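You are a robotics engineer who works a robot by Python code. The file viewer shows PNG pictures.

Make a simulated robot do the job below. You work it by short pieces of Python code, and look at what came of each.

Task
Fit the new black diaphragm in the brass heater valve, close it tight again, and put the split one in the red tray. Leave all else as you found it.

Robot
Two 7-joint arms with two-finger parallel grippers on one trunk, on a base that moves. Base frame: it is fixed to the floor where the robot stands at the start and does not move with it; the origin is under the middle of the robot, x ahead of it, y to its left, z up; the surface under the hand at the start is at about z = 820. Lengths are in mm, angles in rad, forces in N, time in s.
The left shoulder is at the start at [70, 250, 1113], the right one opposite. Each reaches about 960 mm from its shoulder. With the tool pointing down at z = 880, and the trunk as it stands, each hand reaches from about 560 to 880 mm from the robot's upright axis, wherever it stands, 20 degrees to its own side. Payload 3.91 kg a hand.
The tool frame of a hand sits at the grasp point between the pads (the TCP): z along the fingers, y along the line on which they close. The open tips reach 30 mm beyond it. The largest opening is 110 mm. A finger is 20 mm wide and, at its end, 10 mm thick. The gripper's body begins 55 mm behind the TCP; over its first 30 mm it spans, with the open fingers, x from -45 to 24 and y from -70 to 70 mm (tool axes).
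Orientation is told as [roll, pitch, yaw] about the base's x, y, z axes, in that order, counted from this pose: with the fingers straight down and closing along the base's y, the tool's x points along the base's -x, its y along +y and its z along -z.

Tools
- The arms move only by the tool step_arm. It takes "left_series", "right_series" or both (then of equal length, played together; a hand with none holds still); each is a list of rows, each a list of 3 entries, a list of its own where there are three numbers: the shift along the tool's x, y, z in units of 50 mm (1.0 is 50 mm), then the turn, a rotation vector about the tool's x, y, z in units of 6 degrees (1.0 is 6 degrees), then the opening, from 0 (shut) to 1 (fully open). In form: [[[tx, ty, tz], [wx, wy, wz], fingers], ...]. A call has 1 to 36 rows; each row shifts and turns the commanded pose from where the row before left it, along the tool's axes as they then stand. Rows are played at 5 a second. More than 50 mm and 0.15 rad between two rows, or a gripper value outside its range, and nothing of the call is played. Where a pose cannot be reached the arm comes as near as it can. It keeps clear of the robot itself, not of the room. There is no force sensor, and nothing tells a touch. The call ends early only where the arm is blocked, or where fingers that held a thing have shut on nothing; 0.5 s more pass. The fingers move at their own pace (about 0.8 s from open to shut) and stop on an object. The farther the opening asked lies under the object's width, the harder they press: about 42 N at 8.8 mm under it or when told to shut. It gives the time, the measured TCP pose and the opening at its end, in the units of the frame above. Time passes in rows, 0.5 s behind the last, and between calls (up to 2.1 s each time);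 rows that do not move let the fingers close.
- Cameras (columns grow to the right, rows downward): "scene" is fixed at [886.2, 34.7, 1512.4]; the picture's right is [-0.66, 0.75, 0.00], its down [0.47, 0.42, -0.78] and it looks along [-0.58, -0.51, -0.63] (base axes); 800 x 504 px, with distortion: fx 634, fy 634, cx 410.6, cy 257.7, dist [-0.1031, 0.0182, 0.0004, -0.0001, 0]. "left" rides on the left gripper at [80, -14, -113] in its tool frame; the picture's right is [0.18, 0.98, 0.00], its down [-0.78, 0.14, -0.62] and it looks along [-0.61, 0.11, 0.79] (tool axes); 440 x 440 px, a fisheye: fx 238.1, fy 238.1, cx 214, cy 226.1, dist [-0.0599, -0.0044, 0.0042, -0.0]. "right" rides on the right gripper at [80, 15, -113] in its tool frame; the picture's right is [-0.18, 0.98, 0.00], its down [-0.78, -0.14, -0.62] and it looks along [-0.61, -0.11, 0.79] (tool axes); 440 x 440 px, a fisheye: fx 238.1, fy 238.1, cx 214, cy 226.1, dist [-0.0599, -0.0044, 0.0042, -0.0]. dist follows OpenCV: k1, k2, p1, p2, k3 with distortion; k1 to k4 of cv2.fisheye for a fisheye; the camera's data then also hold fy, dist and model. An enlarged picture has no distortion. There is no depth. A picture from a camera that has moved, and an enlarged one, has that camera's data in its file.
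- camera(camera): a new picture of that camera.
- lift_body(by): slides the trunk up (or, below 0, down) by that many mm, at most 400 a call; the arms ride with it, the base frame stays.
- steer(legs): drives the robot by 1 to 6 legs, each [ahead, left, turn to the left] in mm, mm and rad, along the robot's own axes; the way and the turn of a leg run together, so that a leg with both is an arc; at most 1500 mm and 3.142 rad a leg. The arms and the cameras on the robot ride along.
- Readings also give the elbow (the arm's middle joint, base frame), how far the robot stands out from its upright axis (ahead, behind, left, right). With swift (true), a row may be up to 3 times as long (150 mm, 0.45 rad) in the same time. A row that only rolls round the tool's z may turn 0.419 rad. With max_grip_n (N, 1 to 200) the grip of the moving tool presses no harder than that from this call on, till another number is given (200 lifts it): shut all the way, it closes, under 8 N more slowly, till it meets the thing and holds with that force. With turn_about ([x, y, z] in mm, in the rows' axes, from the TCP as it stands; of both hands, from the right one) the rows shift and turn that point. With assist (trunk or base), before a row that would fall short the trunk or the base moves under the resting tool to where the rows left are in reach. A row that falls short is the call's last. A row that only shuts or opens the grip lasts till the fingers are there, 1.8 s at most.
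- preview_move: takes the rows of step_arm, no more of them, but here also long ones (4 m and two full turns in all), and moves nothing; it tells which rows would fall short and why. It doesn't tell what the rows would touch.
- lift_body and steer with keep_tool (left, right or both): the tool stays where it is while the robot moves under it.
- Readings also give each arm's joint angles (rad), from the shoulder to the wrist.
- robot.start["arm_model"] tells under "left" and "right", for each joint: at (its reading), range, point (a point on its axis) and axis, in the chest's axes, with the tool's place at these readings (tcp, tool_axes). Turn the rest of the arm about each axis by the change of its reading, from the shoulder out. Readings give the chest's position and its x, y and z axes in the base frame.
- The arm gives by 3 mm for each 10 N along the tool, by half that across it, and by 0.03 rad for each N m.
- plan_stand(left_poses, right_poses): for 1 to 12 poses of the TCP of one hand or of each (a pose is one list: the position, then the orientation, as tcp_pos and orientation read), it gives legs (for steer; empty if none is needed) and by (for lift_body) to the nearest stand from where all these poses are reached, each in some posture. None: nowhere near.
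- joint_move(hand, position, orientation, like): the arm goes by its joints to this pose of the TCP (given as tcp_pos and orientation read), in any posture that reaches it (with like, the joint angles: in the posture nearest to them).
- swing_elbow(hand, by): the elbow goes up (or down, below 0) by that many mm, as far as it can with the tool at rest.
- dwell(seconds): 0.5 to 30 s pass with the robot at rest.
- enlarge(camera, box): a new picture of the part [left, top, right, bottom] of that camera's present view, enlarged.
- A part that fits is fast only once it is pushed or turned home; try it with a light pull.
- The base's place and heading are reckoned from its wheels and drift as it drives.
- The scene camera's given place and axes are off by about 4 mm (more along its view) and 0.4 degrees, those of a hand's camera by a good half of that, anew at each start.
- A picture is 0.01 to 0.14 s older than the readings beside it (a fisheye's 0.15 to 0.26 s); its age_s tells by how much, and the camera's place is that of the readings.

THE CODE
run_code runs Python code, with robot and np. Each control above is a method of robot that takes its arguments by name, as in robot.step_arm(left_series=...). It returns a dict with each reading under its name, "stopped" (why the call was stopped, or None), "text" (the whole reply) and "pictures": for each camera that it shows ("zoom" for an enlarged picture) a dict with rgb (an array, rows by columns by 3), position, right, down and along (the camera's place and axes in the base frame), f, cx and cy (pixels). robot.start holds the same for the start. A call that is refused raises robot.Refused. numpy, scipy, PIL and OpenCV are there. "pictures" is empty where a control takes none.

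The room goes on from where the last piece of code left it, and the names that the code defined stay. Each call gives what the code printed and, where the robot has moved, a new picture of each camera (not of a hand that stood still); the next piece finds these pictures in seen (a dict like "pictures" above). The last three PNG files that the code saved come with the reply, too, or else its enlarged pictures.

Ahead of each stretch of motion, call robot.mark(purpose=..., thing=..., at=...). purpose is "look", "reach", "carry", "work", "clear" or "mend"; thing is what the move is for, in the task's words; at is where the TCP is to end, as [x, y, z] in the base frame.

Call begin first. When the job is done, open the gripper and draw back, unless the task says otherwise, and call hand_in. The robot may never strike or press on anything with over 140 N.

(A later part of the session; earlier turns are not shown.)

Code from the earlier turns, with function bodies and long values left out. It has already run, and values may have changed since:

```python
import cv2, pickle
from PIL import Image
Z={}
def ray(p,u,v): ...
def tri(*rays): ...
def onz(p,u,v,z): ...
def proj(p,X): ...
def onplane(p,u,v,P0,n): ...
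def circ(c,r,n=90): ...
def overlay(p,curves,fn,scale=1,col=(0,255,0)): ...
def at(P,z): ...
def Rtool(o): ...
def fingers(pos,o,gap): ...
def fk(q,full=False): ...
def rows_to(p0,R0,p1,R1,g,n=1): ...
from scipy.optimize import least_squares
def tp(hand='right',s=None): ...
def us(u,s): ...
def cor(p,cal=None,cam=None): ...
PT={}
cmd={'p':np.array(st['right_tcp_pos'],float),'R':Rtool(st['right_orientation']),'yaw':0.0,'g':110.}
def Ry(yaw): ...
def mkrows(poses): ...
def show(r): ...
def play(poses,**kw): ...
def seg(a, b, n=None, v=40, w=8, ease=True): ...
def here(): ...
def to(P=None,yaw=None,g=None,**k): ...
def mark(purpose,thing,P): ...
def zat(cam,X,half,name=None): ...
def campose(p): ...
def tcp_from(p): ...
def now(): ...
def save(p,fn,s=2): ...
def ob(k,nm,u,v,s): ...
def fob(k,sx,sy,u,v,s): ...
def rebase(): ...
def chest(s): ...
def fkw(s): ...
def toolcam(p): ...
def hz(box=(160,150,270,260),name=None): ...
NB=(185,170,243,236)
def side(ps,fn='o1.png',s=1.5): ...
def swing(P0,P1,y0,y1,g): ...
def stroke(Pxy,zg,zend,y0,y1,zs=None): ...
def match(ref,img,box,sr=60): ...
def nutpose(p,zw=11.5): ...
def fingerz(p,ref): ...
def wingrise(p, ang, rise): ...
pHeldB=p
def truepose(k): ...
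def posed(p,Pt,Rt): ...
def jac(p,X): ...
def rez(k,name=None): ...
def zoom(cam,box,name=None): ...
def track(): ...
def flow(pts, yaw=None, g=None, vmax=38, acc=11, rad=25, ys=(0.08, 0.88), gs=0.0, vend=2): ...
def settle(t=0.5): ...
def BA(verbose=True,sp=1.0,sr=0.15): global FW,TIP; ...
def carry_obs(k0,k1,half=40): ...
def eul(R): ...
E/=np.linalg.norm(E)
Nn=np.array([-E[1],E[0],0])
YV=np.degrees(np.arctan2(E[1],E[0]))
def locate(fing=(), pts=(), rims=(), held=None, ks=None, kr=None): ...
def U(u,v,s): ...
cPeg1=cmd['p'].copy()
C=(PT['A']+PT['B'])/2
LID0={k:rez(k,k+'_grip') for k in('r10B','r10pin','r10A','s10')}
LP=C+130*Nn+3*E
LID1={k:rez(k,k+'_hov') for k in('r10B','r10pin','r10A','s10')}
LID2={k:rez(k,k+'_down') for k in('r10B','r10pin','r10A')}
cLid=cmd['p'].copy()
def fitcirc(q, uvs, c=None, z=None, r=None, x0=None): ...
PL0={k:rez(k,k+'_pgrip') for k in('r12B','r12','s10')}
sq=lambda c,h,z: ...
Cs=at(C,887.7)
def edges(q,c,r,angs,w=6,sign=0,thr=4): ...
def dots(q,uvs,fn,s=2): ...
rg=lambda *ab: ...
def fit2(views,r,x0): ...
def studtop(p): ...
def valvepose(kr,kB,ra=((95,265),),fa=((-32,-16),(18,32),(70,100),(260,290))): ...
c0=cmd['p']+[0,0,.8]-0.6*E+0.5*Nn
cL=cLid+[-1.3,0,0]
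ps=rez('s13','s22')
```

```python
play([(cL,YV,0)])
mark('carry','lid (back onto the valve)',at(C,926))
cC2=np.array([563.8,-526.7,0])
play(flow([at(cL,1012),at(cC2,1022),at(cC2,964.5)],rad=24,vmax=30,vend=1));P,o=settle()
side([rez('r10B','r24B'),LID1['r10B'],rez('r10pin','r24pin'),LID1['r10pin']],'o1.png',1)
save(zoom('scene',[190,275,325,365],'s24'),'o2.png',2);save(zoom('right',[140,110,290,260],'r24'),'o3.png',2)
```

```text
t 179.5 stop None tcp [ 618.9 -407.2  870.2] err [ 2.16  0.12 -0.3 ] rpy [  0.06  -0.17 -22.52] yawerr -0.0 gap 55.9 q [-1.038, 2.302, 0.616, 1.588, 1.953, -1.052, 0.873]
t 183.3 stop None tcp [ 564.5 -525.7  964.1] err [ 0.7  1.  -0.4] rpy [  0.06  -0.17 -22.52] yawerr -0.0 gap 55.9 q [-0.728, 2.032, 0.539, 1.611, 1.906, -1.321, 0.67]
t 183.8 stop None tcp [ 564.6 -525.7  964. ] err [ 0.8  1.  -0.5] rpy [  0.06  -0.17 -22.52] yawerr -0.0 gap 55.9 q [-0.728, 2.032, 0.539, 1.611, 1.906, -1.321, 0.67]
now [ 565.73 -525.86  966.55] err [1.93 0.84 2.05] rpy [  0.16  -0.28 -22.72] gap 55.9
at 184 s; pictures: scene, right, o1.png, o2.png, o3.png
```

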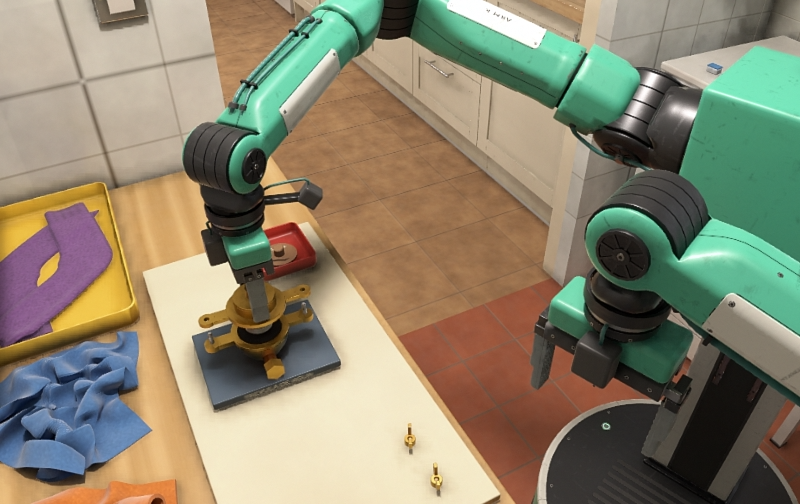

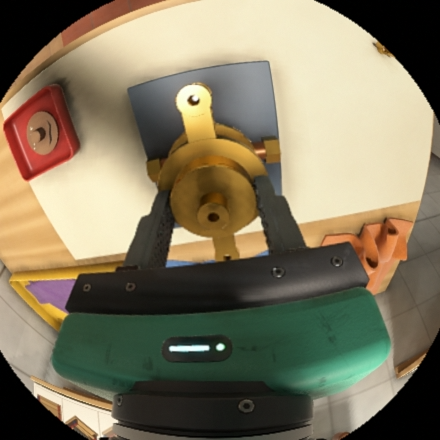

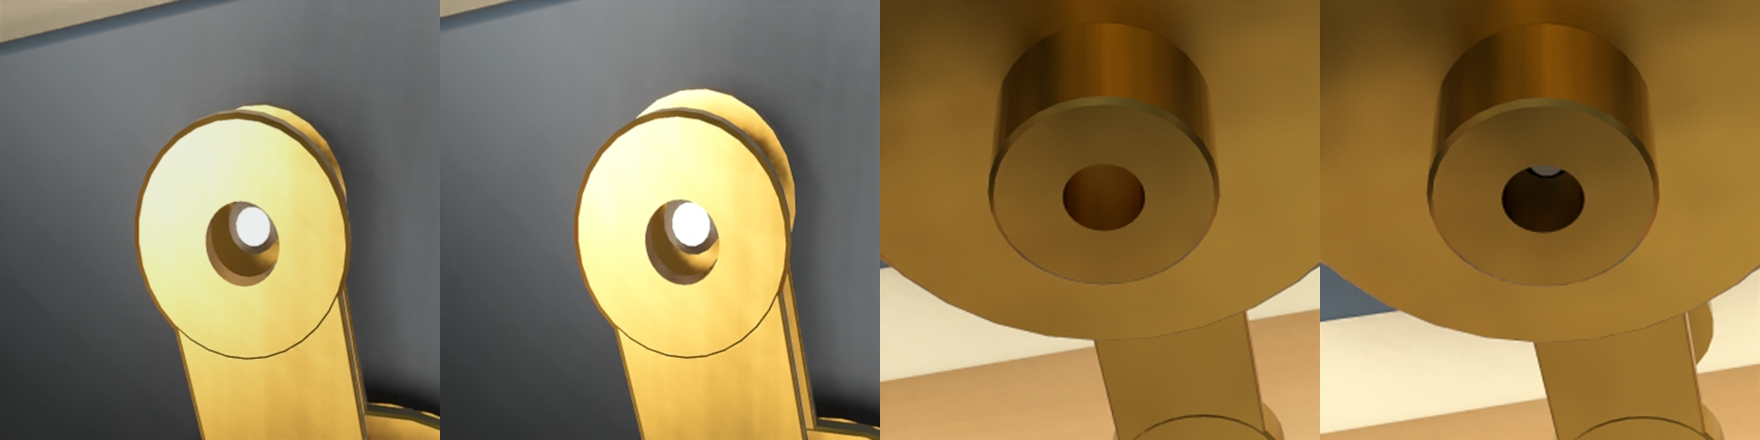

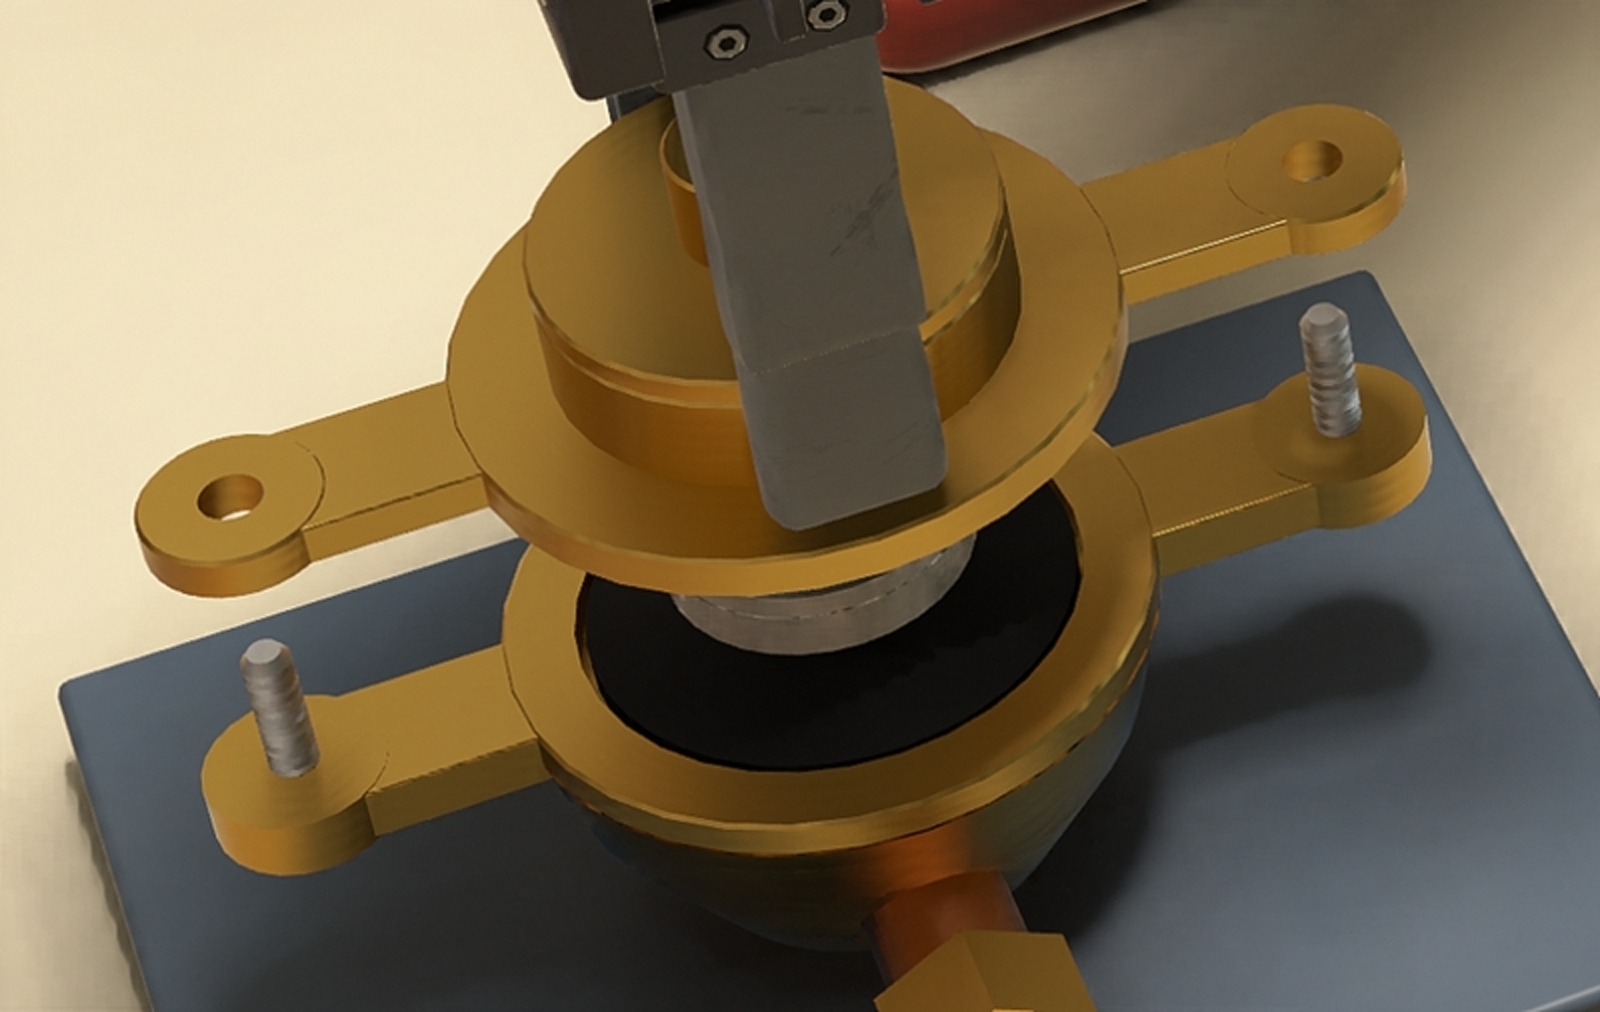

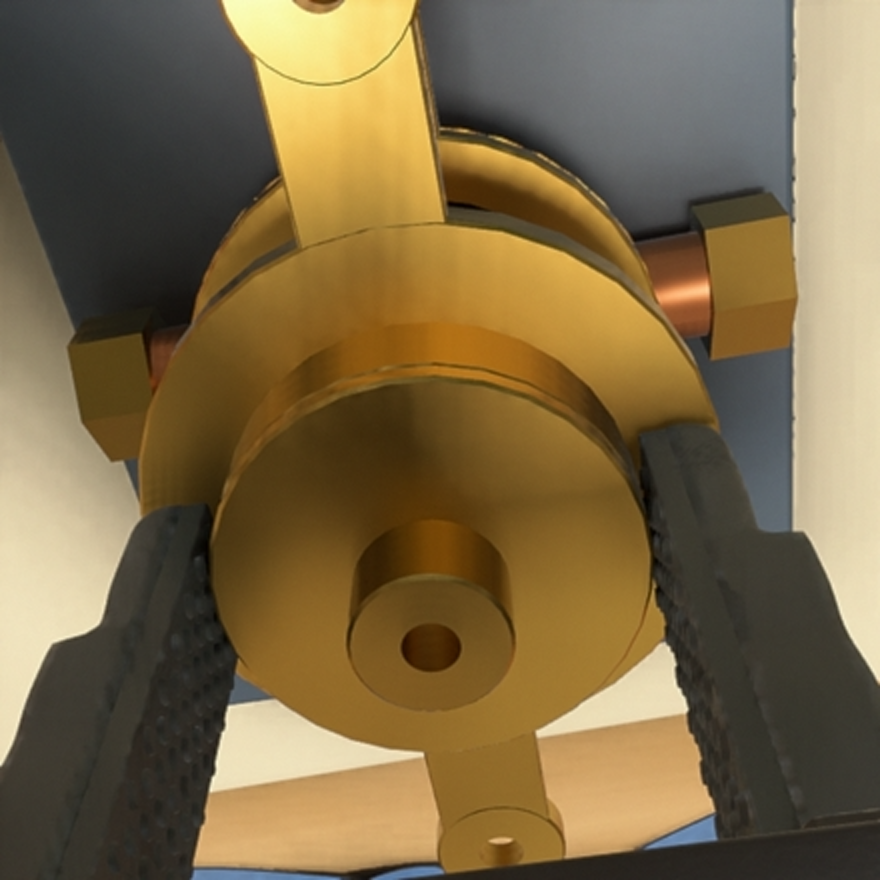

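```python
def en(X):return np.round([X@E,X@Nn,X[2]],2)
def lidpose(kB,ks,hB,sB,sA):
    uv,a=studtop(Z[kB]);print('stud px',uv,a)
    Pt,Rt,HB=locate(pts=[(kB,PT['B'],*uv)],held=(sB,hB),ks=ks,kr=kB)
    HA=onz(cor(Z[ks]),*sA,HB[2]);print('hole B',en(HB-PT['B']),'hole A (if level)',en(HA-PT['A']),'length',np.linalg.norm(HA-HB));return Pt,Rt,HB,HA
Pt,Rt,HB,HA=lidpose('r24B','s24',(242.5,243),U(1313,161,2),U(230,497,2))
print('boss',en(onz(posed(Z['r24pin'],Pt,Rt),1104-880,197,HB[2]+30.3)-C),'A by hand cam',en(onz(posed(Z['r24'],Pt,Rt),*U(501,851,2),HB[2])-PT['A']))
qs=cor(Z['s24']);print(en(onz(qs,*U(1324,315,2),906.1)-PT['B']),en(onz(qs,*U(264,651,2),906.1)-PT['A']))
print('plate',fitcirc(qs,edges(qs,at(C,895.6),19,rg((20,150)),5),z=895.6)[0],C)
print('reference at lift-off');lidpose('r10B_hov','s10_hov',(242,242),U(824,161,1.5),U(271,335,1.5));
```

```text
stud px [252.61 226.05] 952
hand [ 564.79 -524.98  966.5 ] [  0.19  -0.2  -22.73] minus cmd [0.99 1.72 2.  ] cost 1.9 sd [0.2  0.29 1.19] held in tool [66.04 -0.17 33.45]
hole B [-1.26  1.11 26.7 ] hole A (if level) [-1.03  1.12 26.71] length 131.83768768654585
boss [-1.23  1.08 57.01] A by hand cam [-1.17  0.98 26.71]
[-0.05 -0.3  -0.01] [ 0.08 -0.54 -0.  ]
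plate (array([ 565.69, -526.33]), 895.6, np.float64(18.912965686923854)) [ 565.49 -526.26  906.11]
reference at lift-off
stud px [250.48 223.88] 1194
hand [ 566.2  -526.99  947.5 ] [  0.03  -0.16 -22.59] minus cmd [  2.4   -0.29 -17.  ] cost 0.7 sd [0.18 0.27 1.19] held in tool [66.46  0.12 30.71]
hole B [ 0.36 -0.19 10.5 ] hole A (if level) [ 0.12 -0.19 10.51] length 131.36704351579152
at 184 s; pictures: none, as the robot has not moved
```

```python
c0=cmd['p']+1.2*E-1.0*Nn
play([(c0-[0,0,z],YV,0) for z in(1,2.5,4,6,8.5,12,15.5,18)]);P,o=settle()
side([rez('r10B','r25B'),LID1['r10B'],rez('r10pin','r25pin'),LID1['r10pin']],'o1.png',1)
save(rez('s24','s25'),'o2.png',2)
```

```text
t 185.9 stop None tcp [ 564.6 -529.6  945.9] err [ 0.07 -1.52 -0.6 ] rpy [  0.11  -0.17 -22.52] yawerr -0.0 gap 55.9 q [-0.757, 2.028, 0.531, 1.611, 1.895, -1.286, 0.668]
t 186.4 stop None tcp [ 564.6 -529.6  946. ] err [ 0.07 -1.52 -0.5 ] rpy [  0.11  -0.17 -22.52] yawerr -0.0 gap 55.9 q [-0.757, 2.028, 0.531, 1.611, 1.895, -1.286, 0.668]
now [ 565.6  -527.41  948.43] err [1.07 0.67 1.93] rpy [  0.23  -0.21 -22.66] gap 55.9
at 186 s; pictures: scene, right, o1.png, o2.png
```

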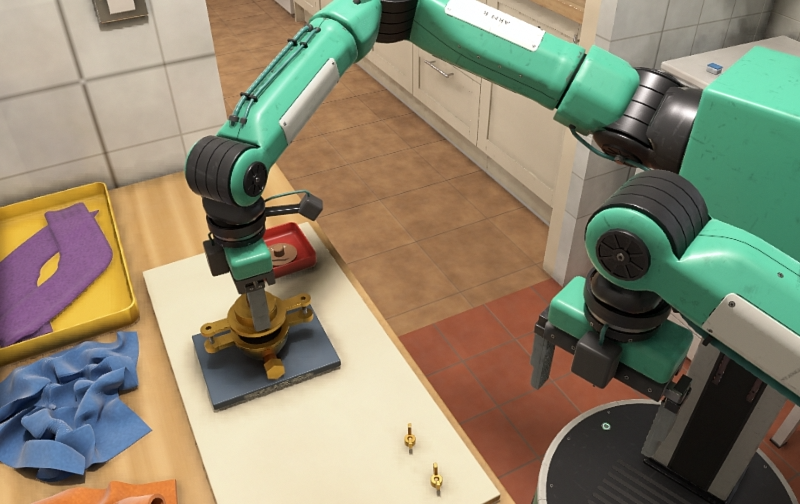

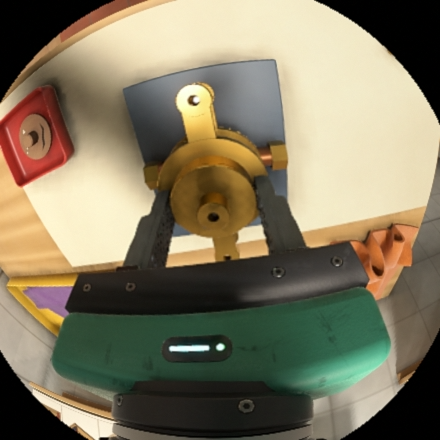

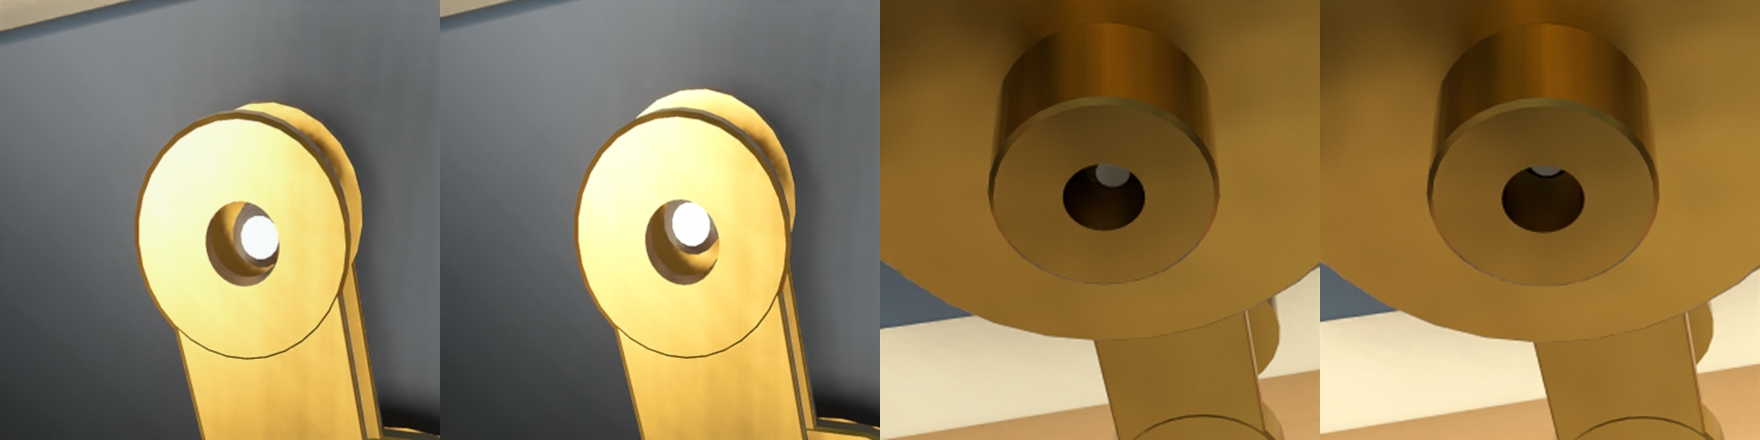

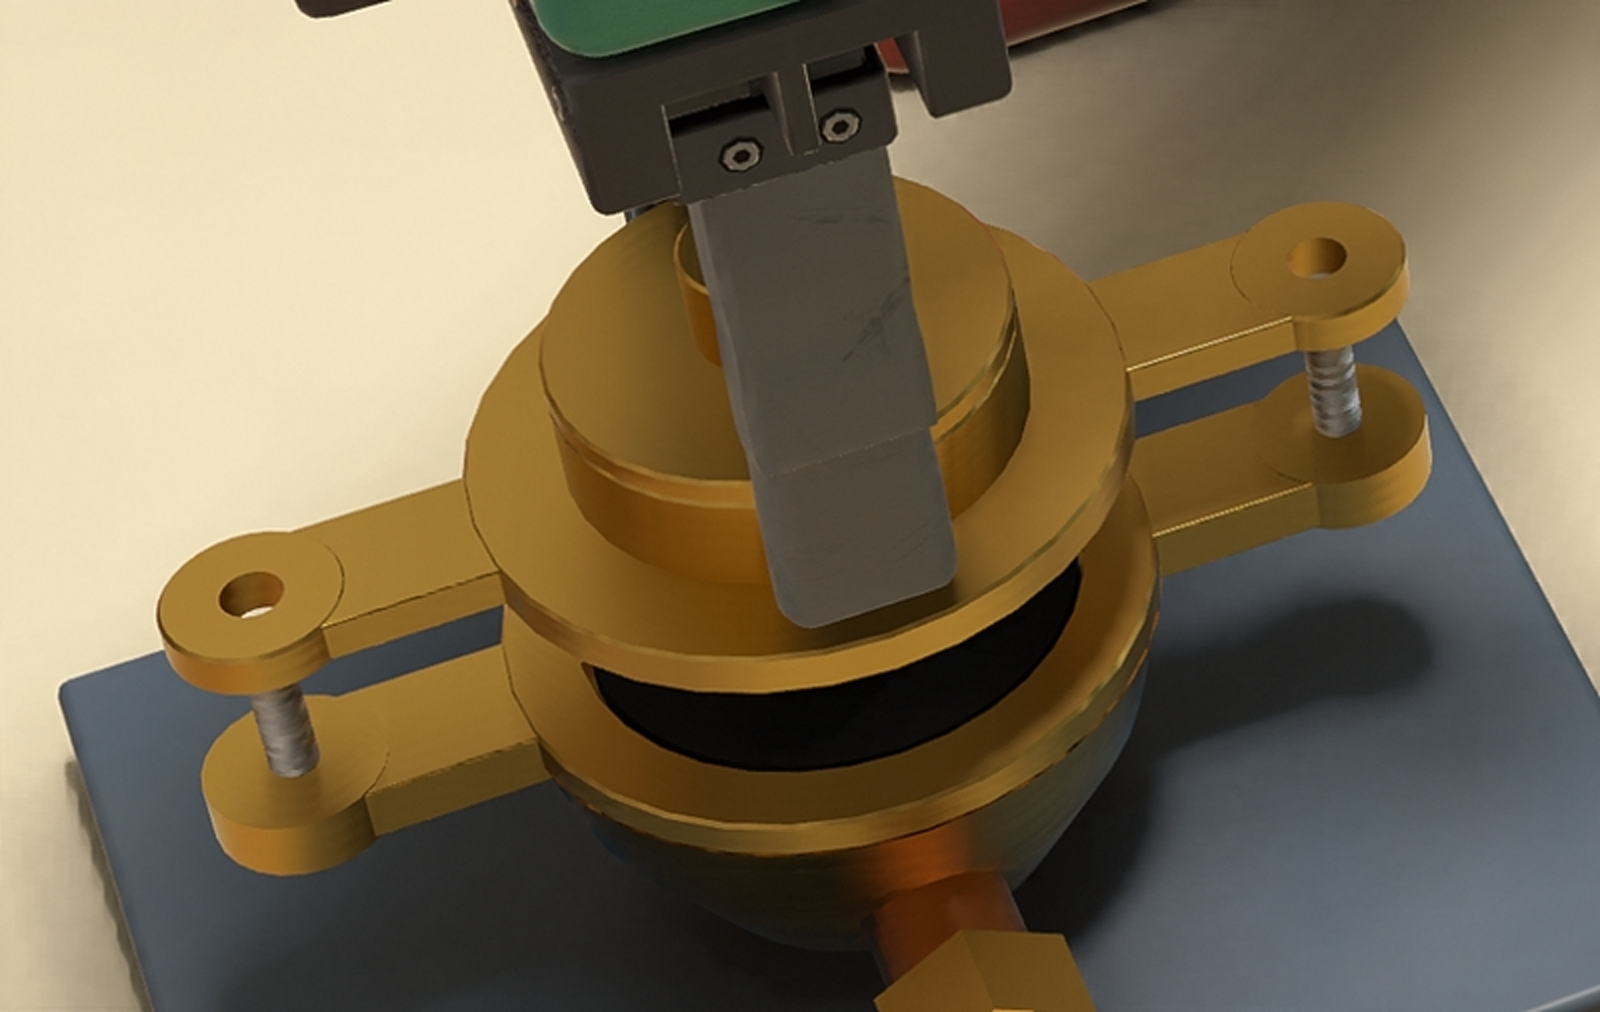

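```python
Pt,Rt,HB,HA=lidpose('r25B','s25',(242.5,243),U(1317,258,2),U(252,594,2))
d=-((HB+HA)/2-C);d[2]=0;print(d)
assert np.linalg.norm(d)<2
c0=cmd['p']+0.8*d;dz=HB[2]-893.1+1
play([(c0-[0,0,z],YV,0) for z in list(np.array([1,2.5,4,6,8.5,12,15.5,18.5]))+[dz]]);P,o=settle()
side([rez('r10B','r26B'),LID0['r10B'],rez('r10pin','r26pin'),LID0['r10pin']],'o1.png',1)
save(rez('s24','s26'),'o2.png',2)
```

```text
stud px [259.01 236.99] 1182
hand [ 564.67 -527.22  948.42] [  0.23  -0.17 -22.65] minus cmd [0.15 0.87 1.92] cost 2.1 sd [0.18 0.27 1.19] held in tool [66.06 -0.14 33.16]
hole B [-0.54 -1.04  8.96] hole A (if level) [-0.43 -1.01  8.97] length 131.7206398177688
[0.84 0.76 0.  ]
t 188.4 stop None tcp [ 566.5 -528.3  925.4] err [ 1.3  -0.83  1.87] rpy [  0.06  -0.11 -22.52] yawerr -0.0 gap 55.9 q [-0.803, 2.039, 0.527, 1.606, 1.89, -1.239, 0.67]
t 188.9 stop None tcp [ 566.5 -528.4  925.4] err [ 1.3  -0.93  1.87] rpy [  0.    -0.11 -22.46] yawerr 0.06 gap 55.9 q [-0.803, 2.039, 0.527, 1.604, 1.892, -1.239, 0.668]
now [ 566.77 -527.12  926.56] err [1.57 0.35 3.03] rpy [  0.16  -0.14 -22.61] gap 55.9
at 189 s; pictures: scene, right, o1.png, o2.png
```

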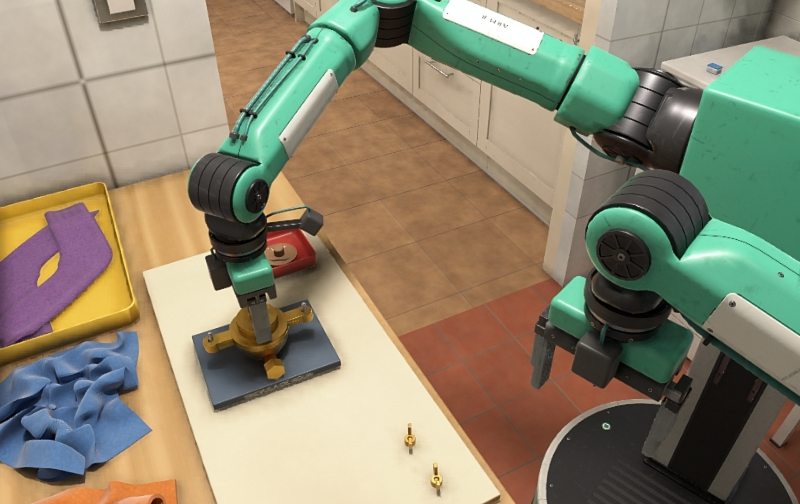

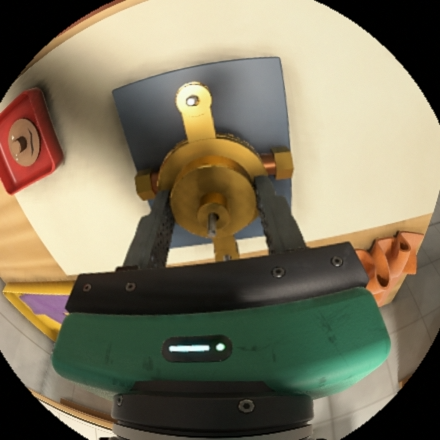

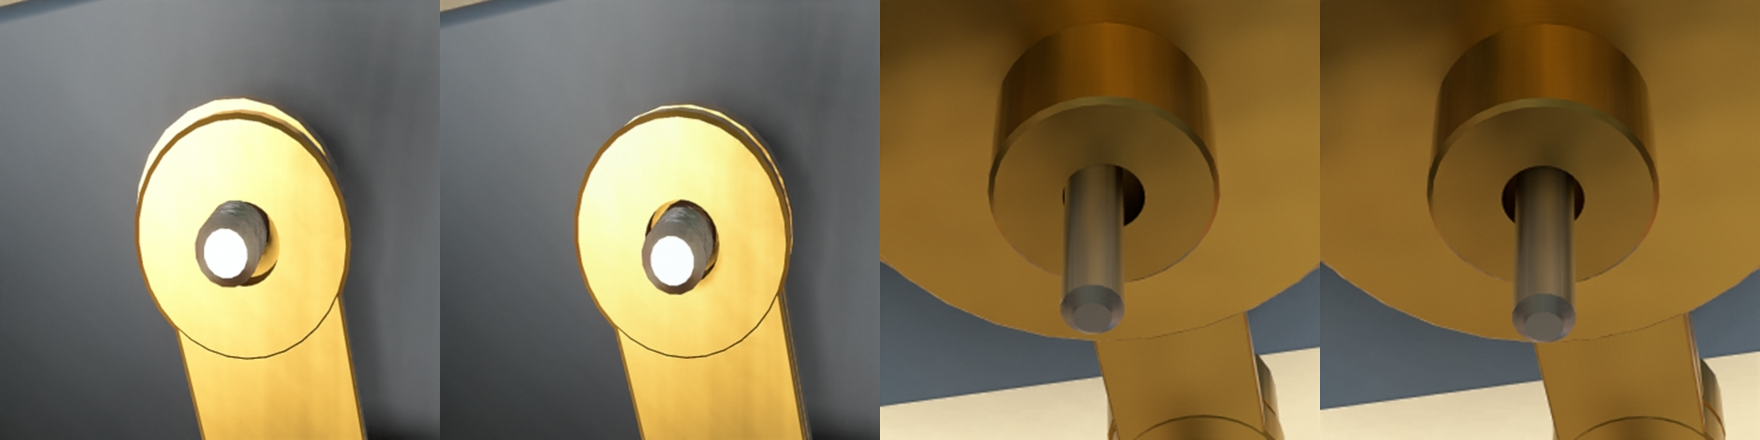

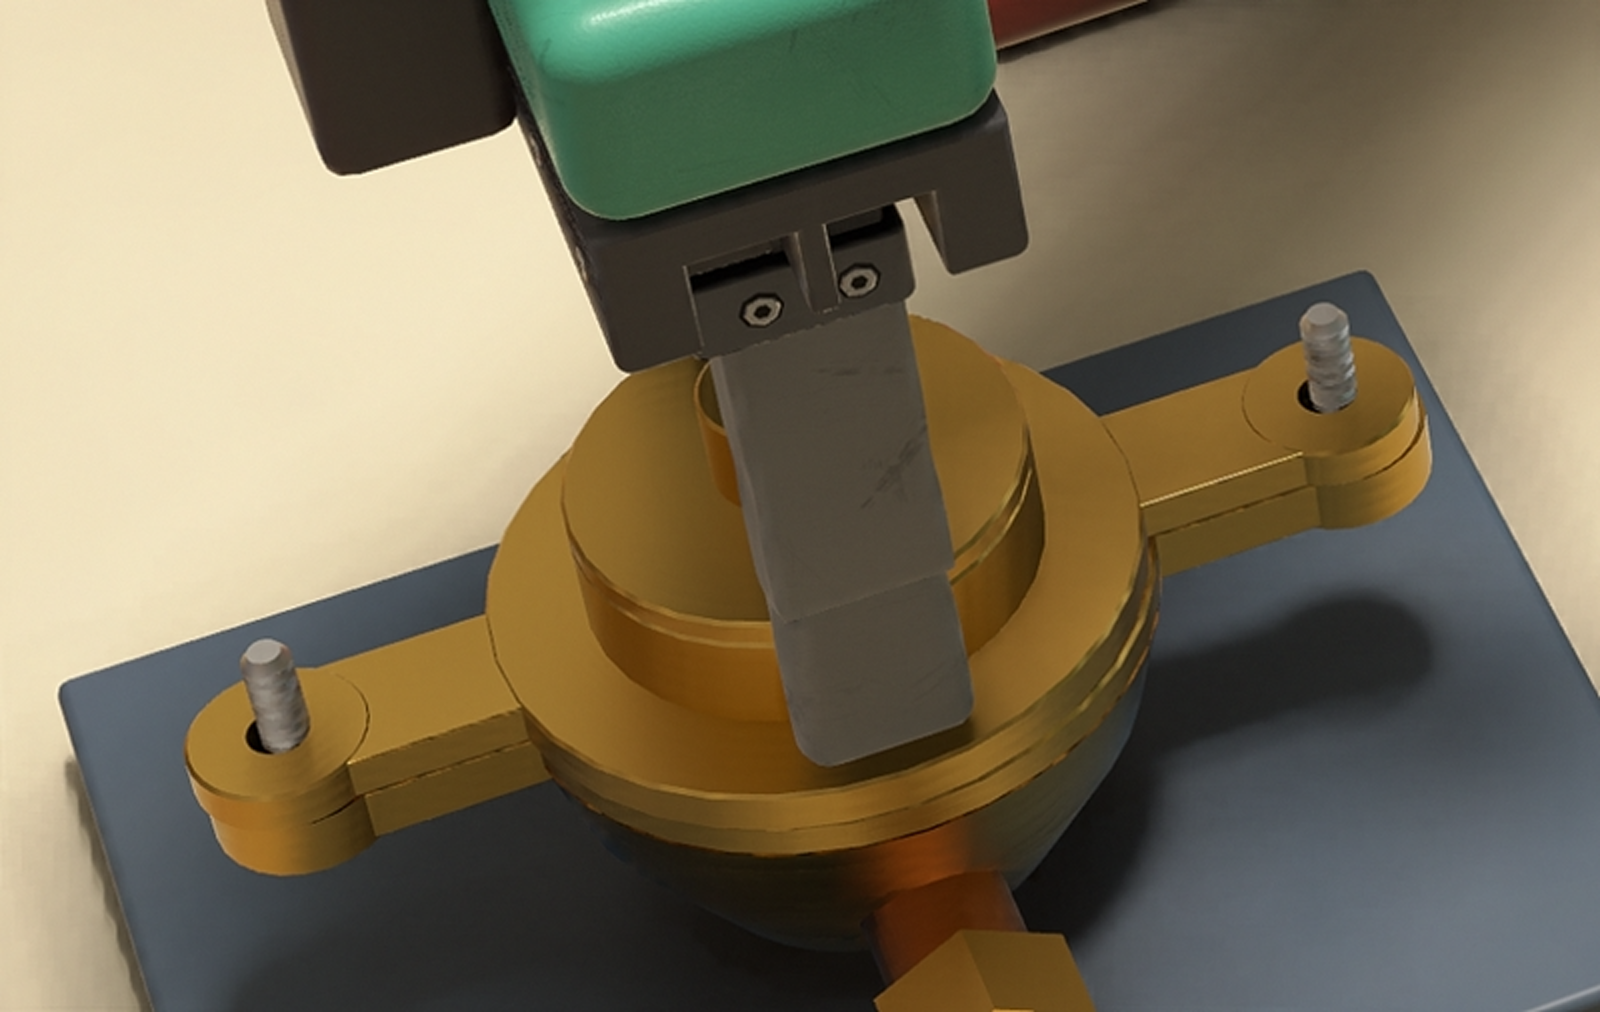

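```python
c0=cmd['p']+[0,0,1]-0.7*E-0.3*Nn
play([(c0,YV,0),(c0,YV,0),(c0,YV,0)])
mark('clear','lid of the brass heater valve',c0)
play([(c0,YV,74)])
mark('reach','far wing nut (on its peg)',at(PT['peg1'],864))
c1=at(cPeg1+[-1,0,0],864.5)
play(flow([at(c0,1015),at(c1,935),c1],yaw=45,g=30,gs=0.35,ys=(0.25,0.8),vend=1));P,o=settle()
side([hz(NB,'r27'),pHeldB]);save(rez('s9','s27'),'o2.png',1.5);save(rez('s24','s27V'),'o3.png',1.5)
```

```text
t 189.6 stop None tcp [ 566.5 -527.3  925.4] err [2.06 0.18 0.87] rpy [  0.    -0.17 -22.63] yawerr -0.12 gap 55.9 q [-0.799, 2.035, 0.525, 1.609, 1.888, -1.241, 0.672]
t 190.2 stop None tcp [ 566.2 -526.8  924.9] err [1.76 0.68 0.37] rpy [  0.11  -0.06 -22.63] yawerr -0.12 gap 73.7 q [-0.801, 2.035, 0.525, 1.609, 1.89, -1.239, 0.672]
t 193.8 stop None tcp [ 537.7 -273.8  864.7] err [ 0.73 -0.63  0.2 ] rpy [-0.23  0.23 44.92] yawerr -0.08 gap 30.2 q [-1.054, 2.367, 0.73, 1.944, 1.77, -1.03, 0.176]
t 194.3 stop None tcp [ 537.8 -273.7  864.8] err [ 0.83 -0.53  0.3 ] rpy [-0.23  0.23 44.92] yawerr -0.08 gap 30.2 q [-1.054, 2.367, 0.73, 1.943, 1.77, -1.03, 0.176]
now [ 539.51 -272.55  863.59] err [ 2.54  0.62 -0.91] rpy [-0.03  0.08 44.86] gap 30.2
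at 194 s; pictures: scene, right, o1.png, o2.png, o3.png
```

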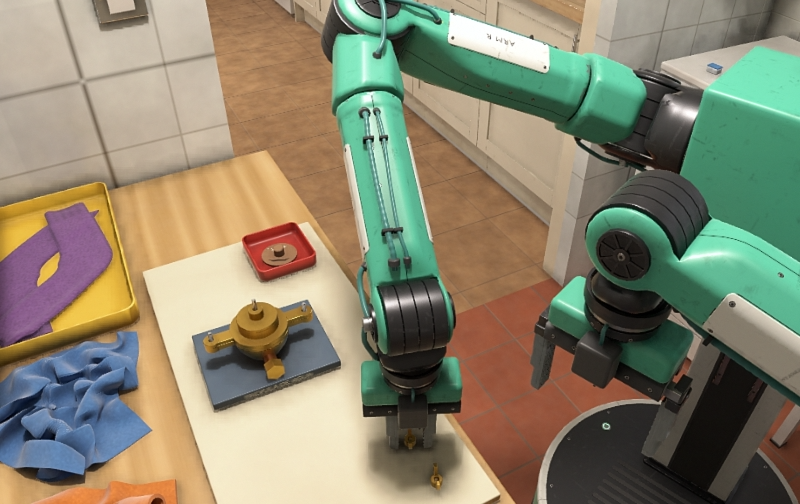

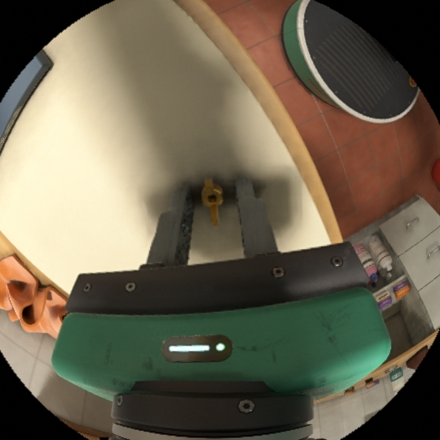

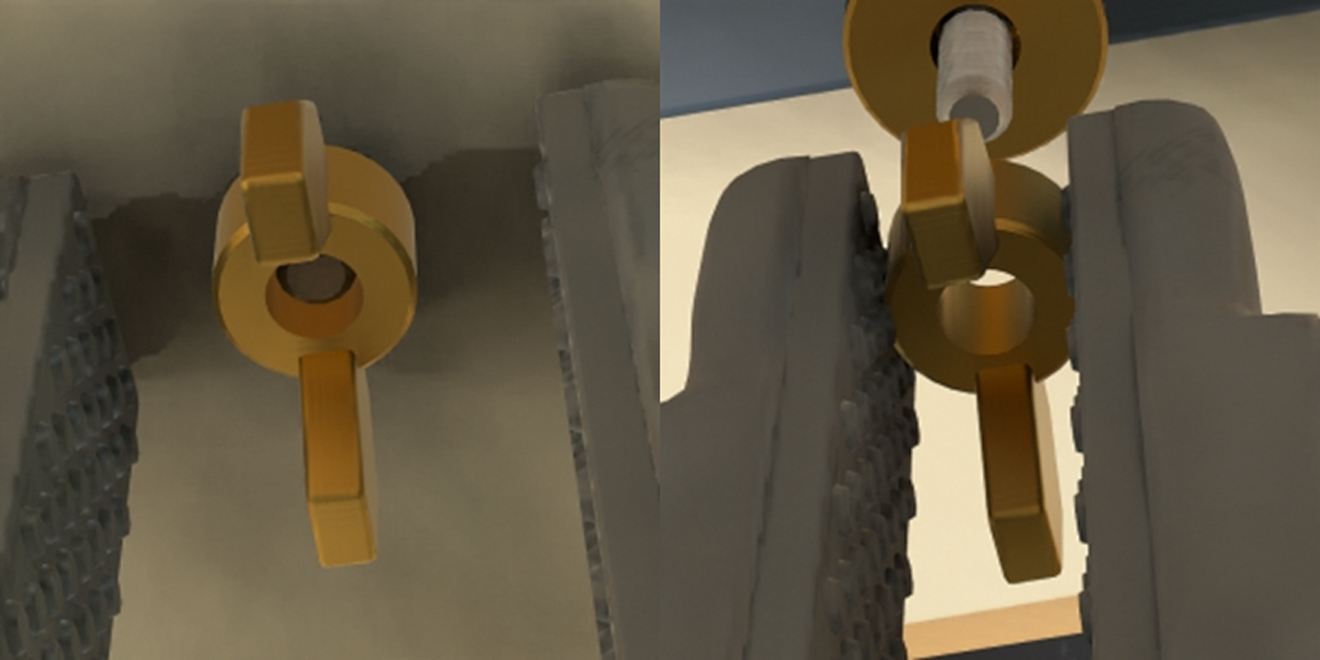

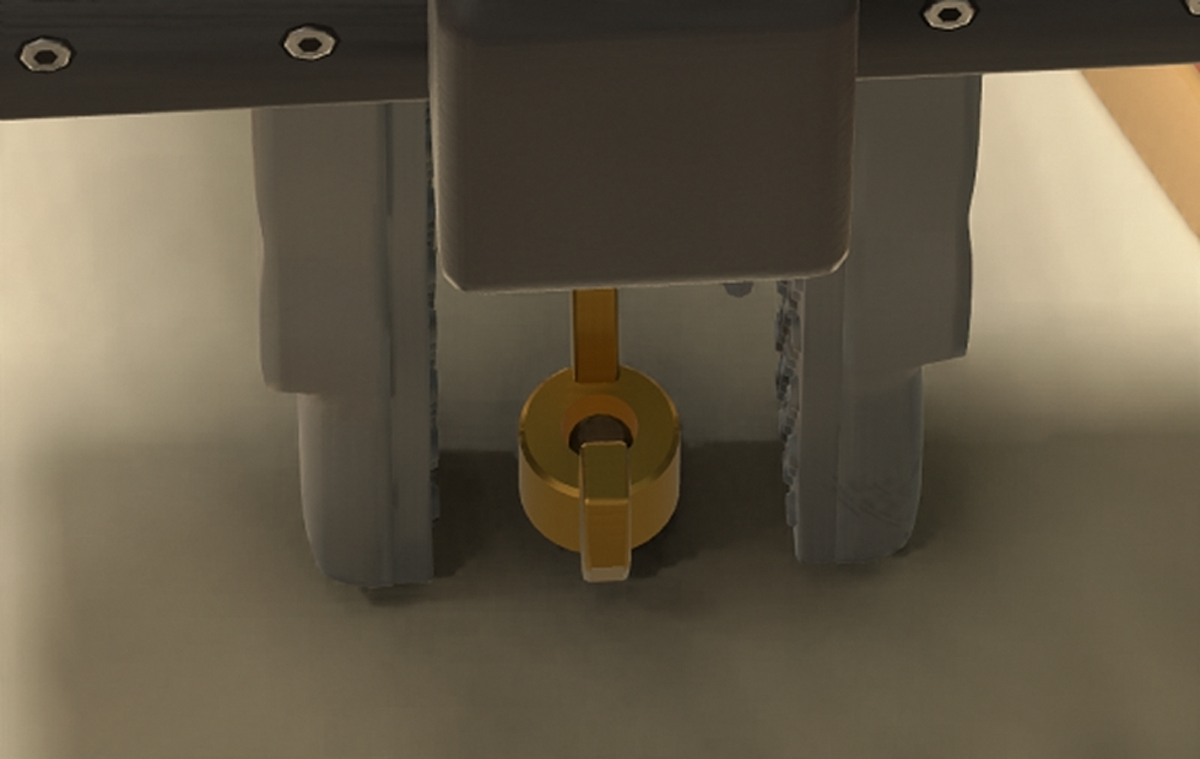

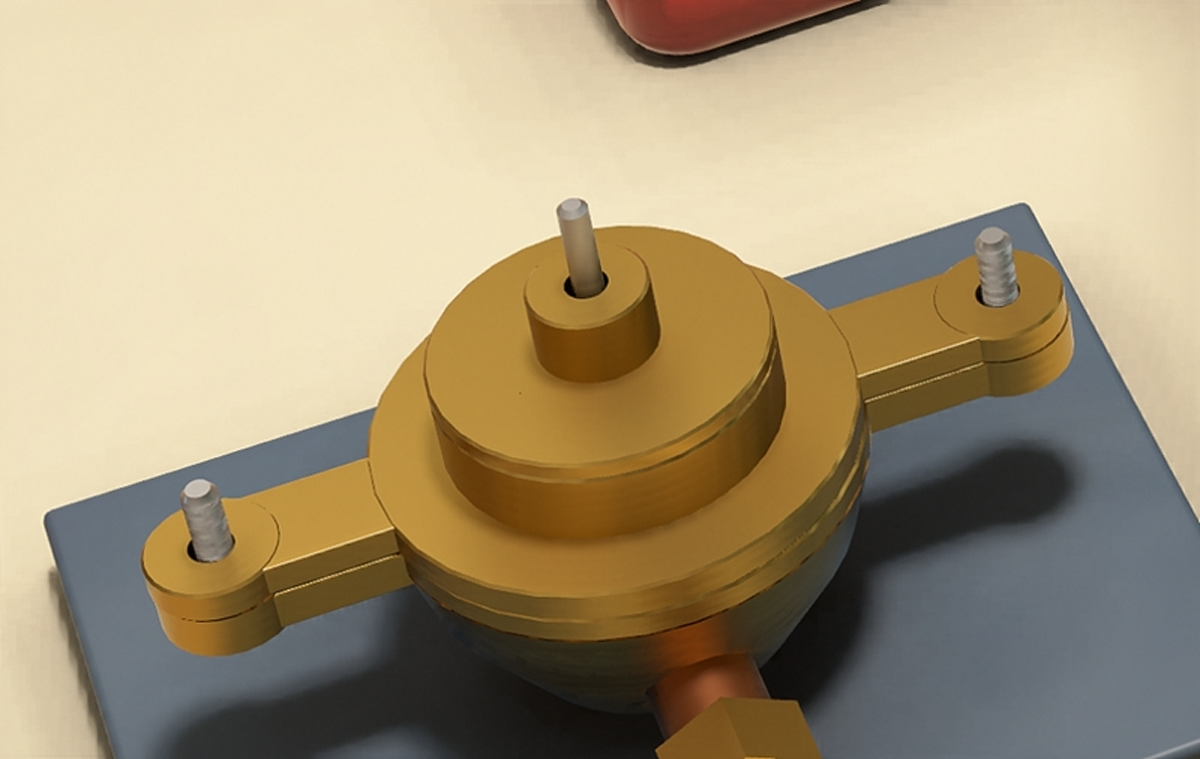

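```python
NH=onz(cor(Z['s27']),*U(600,427,1.5),840.8)
Pt,Rt,_=locate(fing=[(-1,-1,*U(432,583,1.5)),(-1,1,*U(798,563,1.5))],pts=[('r27',NH,*U(314,293,1.5))],ks='s27',kr='r27');print(Rt.T@(NH-Pt))
d=NH+[0,0,23]-Pt;print(d);assert np.linalg.norm(d)<3
c1=cmd['p']+0.85*d
play([(c1,45,30),(c1,45,30),(c1,45,0)])
mark('carry','far wing nut (onto its stud)',at(PT['A'],930))
cA2=PT['A']+[-.8,-.4,0]
play([(c1+[0,0,3],45,0)]+flow([at(c1,950),at(cA2,1000),at(cA2,941.5)],yaw=66,rad=30,vend=1));P,o=settle()
save(hz(NB,'r28'),'o1.png',2);save(zat('scene',PT['A']+[0,0,3],24,'s28'),'o2.png',1.5);side([zat('right',PT['pin']-[0,0,8],28,'r28pin'),zat('right',PT['B'],20,'r28B')],'o3.png')
```

```text
hand [ 538.61 -273.69  864.88] [-0.03  0.09 44.86] minus cmd [ 1.64 -0.51  0.38] cost 1.4 sd [0.14 0.14 0.21] held in tool []
[ 0.84 -0.63 24.08]
[-0.17 -1.08 -1.08]
t 195.7 stop None tcp [ 538.3 -274.6  862.5] err [ 1.48 -0.51 -1.09] rpy [-0.11  0.23 44.92] yawerr -0.08 gap 12.7 q [-1.058, 2.365, 0.728, 1.943, 1.77, -1.026, 0.173]
t 199.5 stop None tcp [ 627.5 -554.   942.1] err [ 2.03 -2.14  0.6 ] rpy [-0.11  0.11 65.66] yawerr -0.34 gap 12.7 q [-0.946, 2.154, 0.623, 1.34, 1.995, -1.271, -1.018]
t 200.0 stop None tcp [ 627.4 -554.1  942.2] err [ 1.93 -2.24  0.7 ] rpy [-0.11  0.11 65.66] yawerr -0.34 gap 12.7 q [-0.946, 2.154, 0.625, 1.339, 1.995, -1.272, -1.018]
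now [ 627.4  -551.55  943.62] err [1.93 0.31 2.12] rpy [-0.1   0.08 65.62] gap 12.7
at 200 s; pictures: scene, right, o1.png, o2.png, o3.png
```

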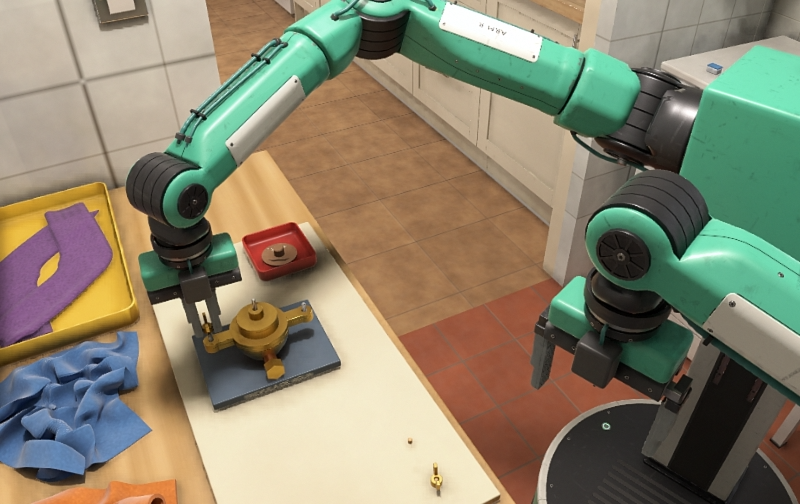

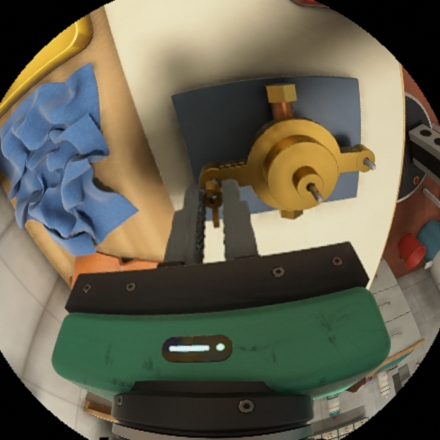

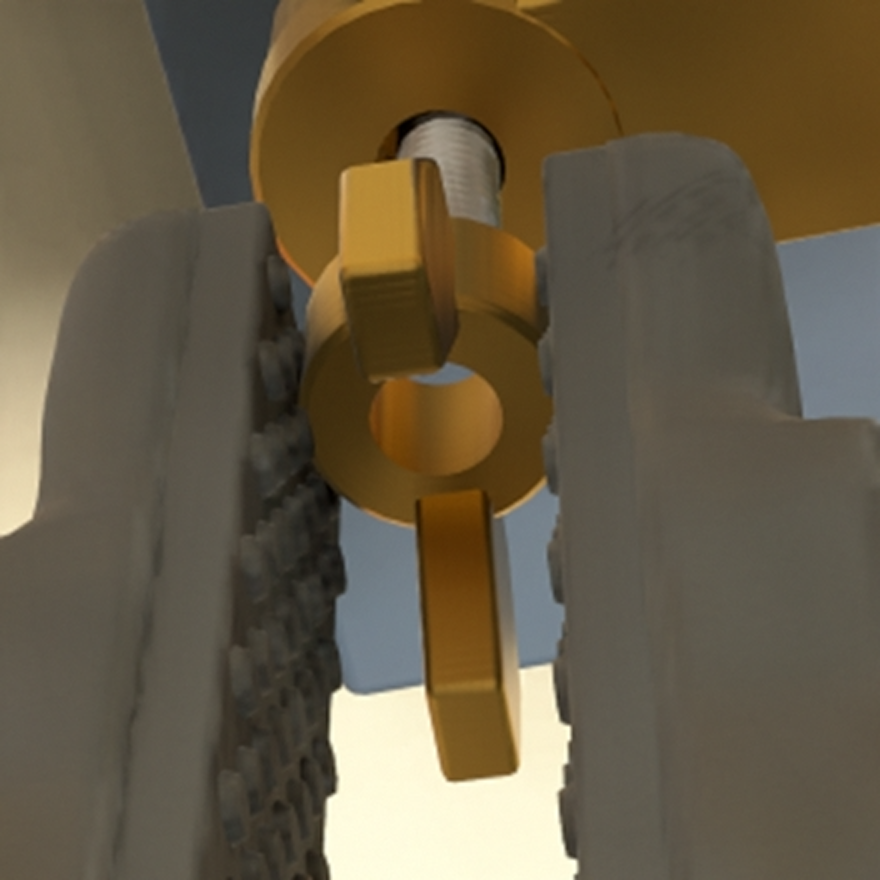

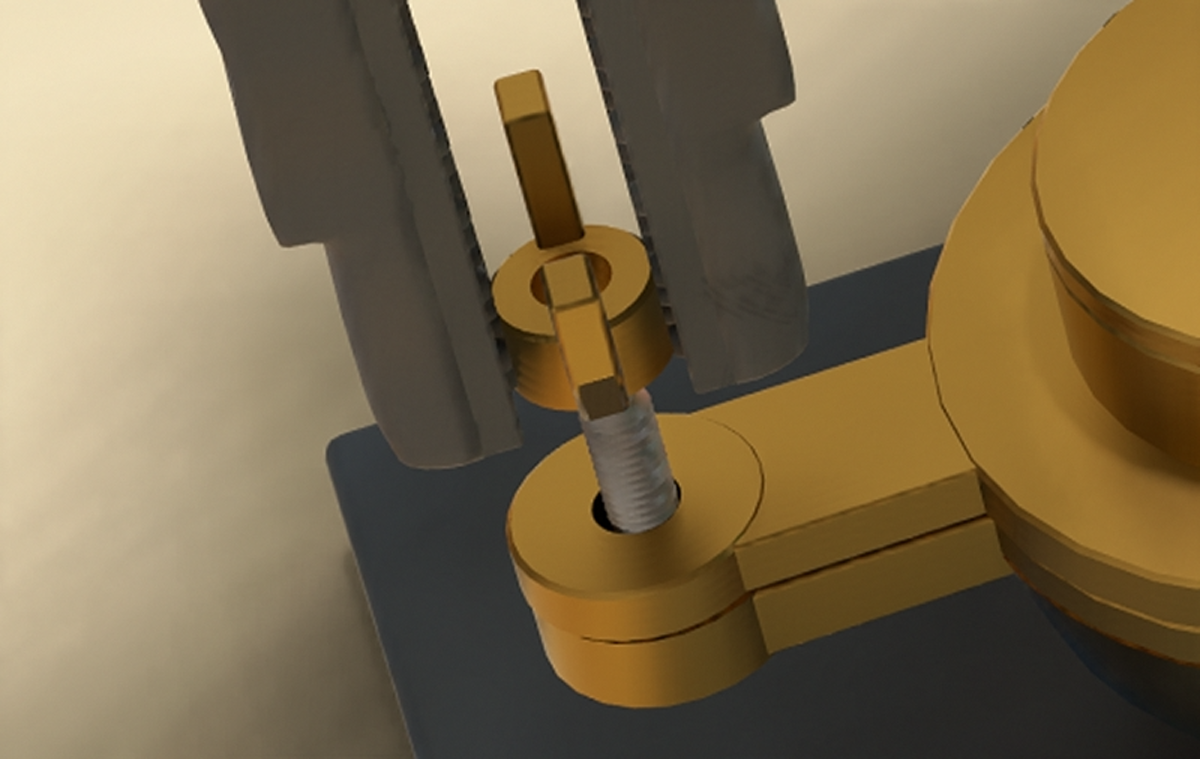

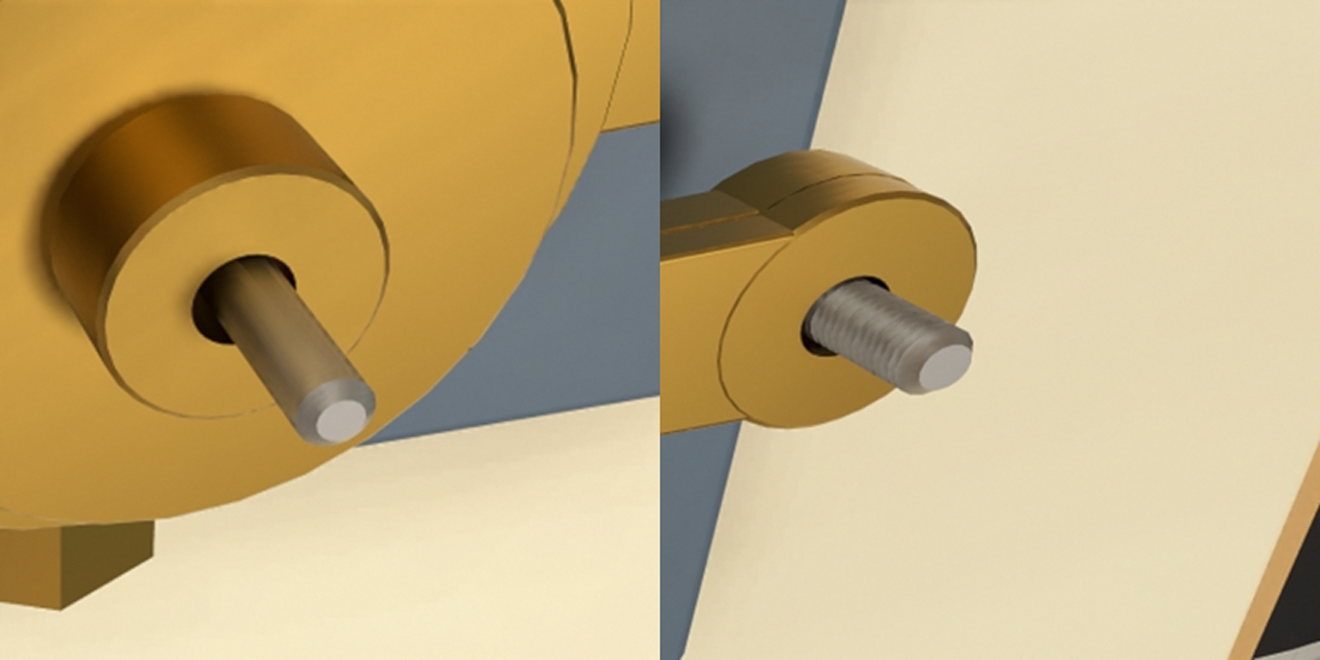

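```python
HA=onz(cor(Z['s28']),*U(636,503,1.5),893.1);print(en(HA-PT['A']))
Pt,Rt,X=locate(fing=[(-1,-1,*U(522,446,1.5)),(-1,1,*U(697,394,1.5))],pts=[('r28B',PT['B'],*U(285,367,1.5))],rims=[('r28',HA,3.6,*U(u,v,2)) for u,v in((505,165),(440,112),(378,158))],held=(U(571,278,1.5),U(436,417,2)),ks='s28',kr='r28')
print('nut-stud',X-PT['A'],en(X-PT['A']))
cs=[circ(X,3.3),circ(X-[0,0,9],6.9),circ(PT['A']-[0,0,1],2.9),circ(PT['A']-[0,0,13],2.9)]
overlay(posed(Z['r28'],Pt,Rt),cs,'o1.png',2);overlay(cor(Z['s28']),cs,'o2.png',1.5)
```

```text
[  0.7   -0.47 -13.  ]
hand [ 626.9  -552.09  943.03] [-0.02  0.11 65.5 ] minus cmd [ 1.43 -0.23  1.53] cost 2.1 sd [0.14 0.18 0.2 ] held in tool [ 0.14  0.14 22.47]
nut-stud [ 0.43 -0.74 14.46] [ 0.68 -0.52 14.46]
at 200 s; pictures: o1.png, o2.png
```

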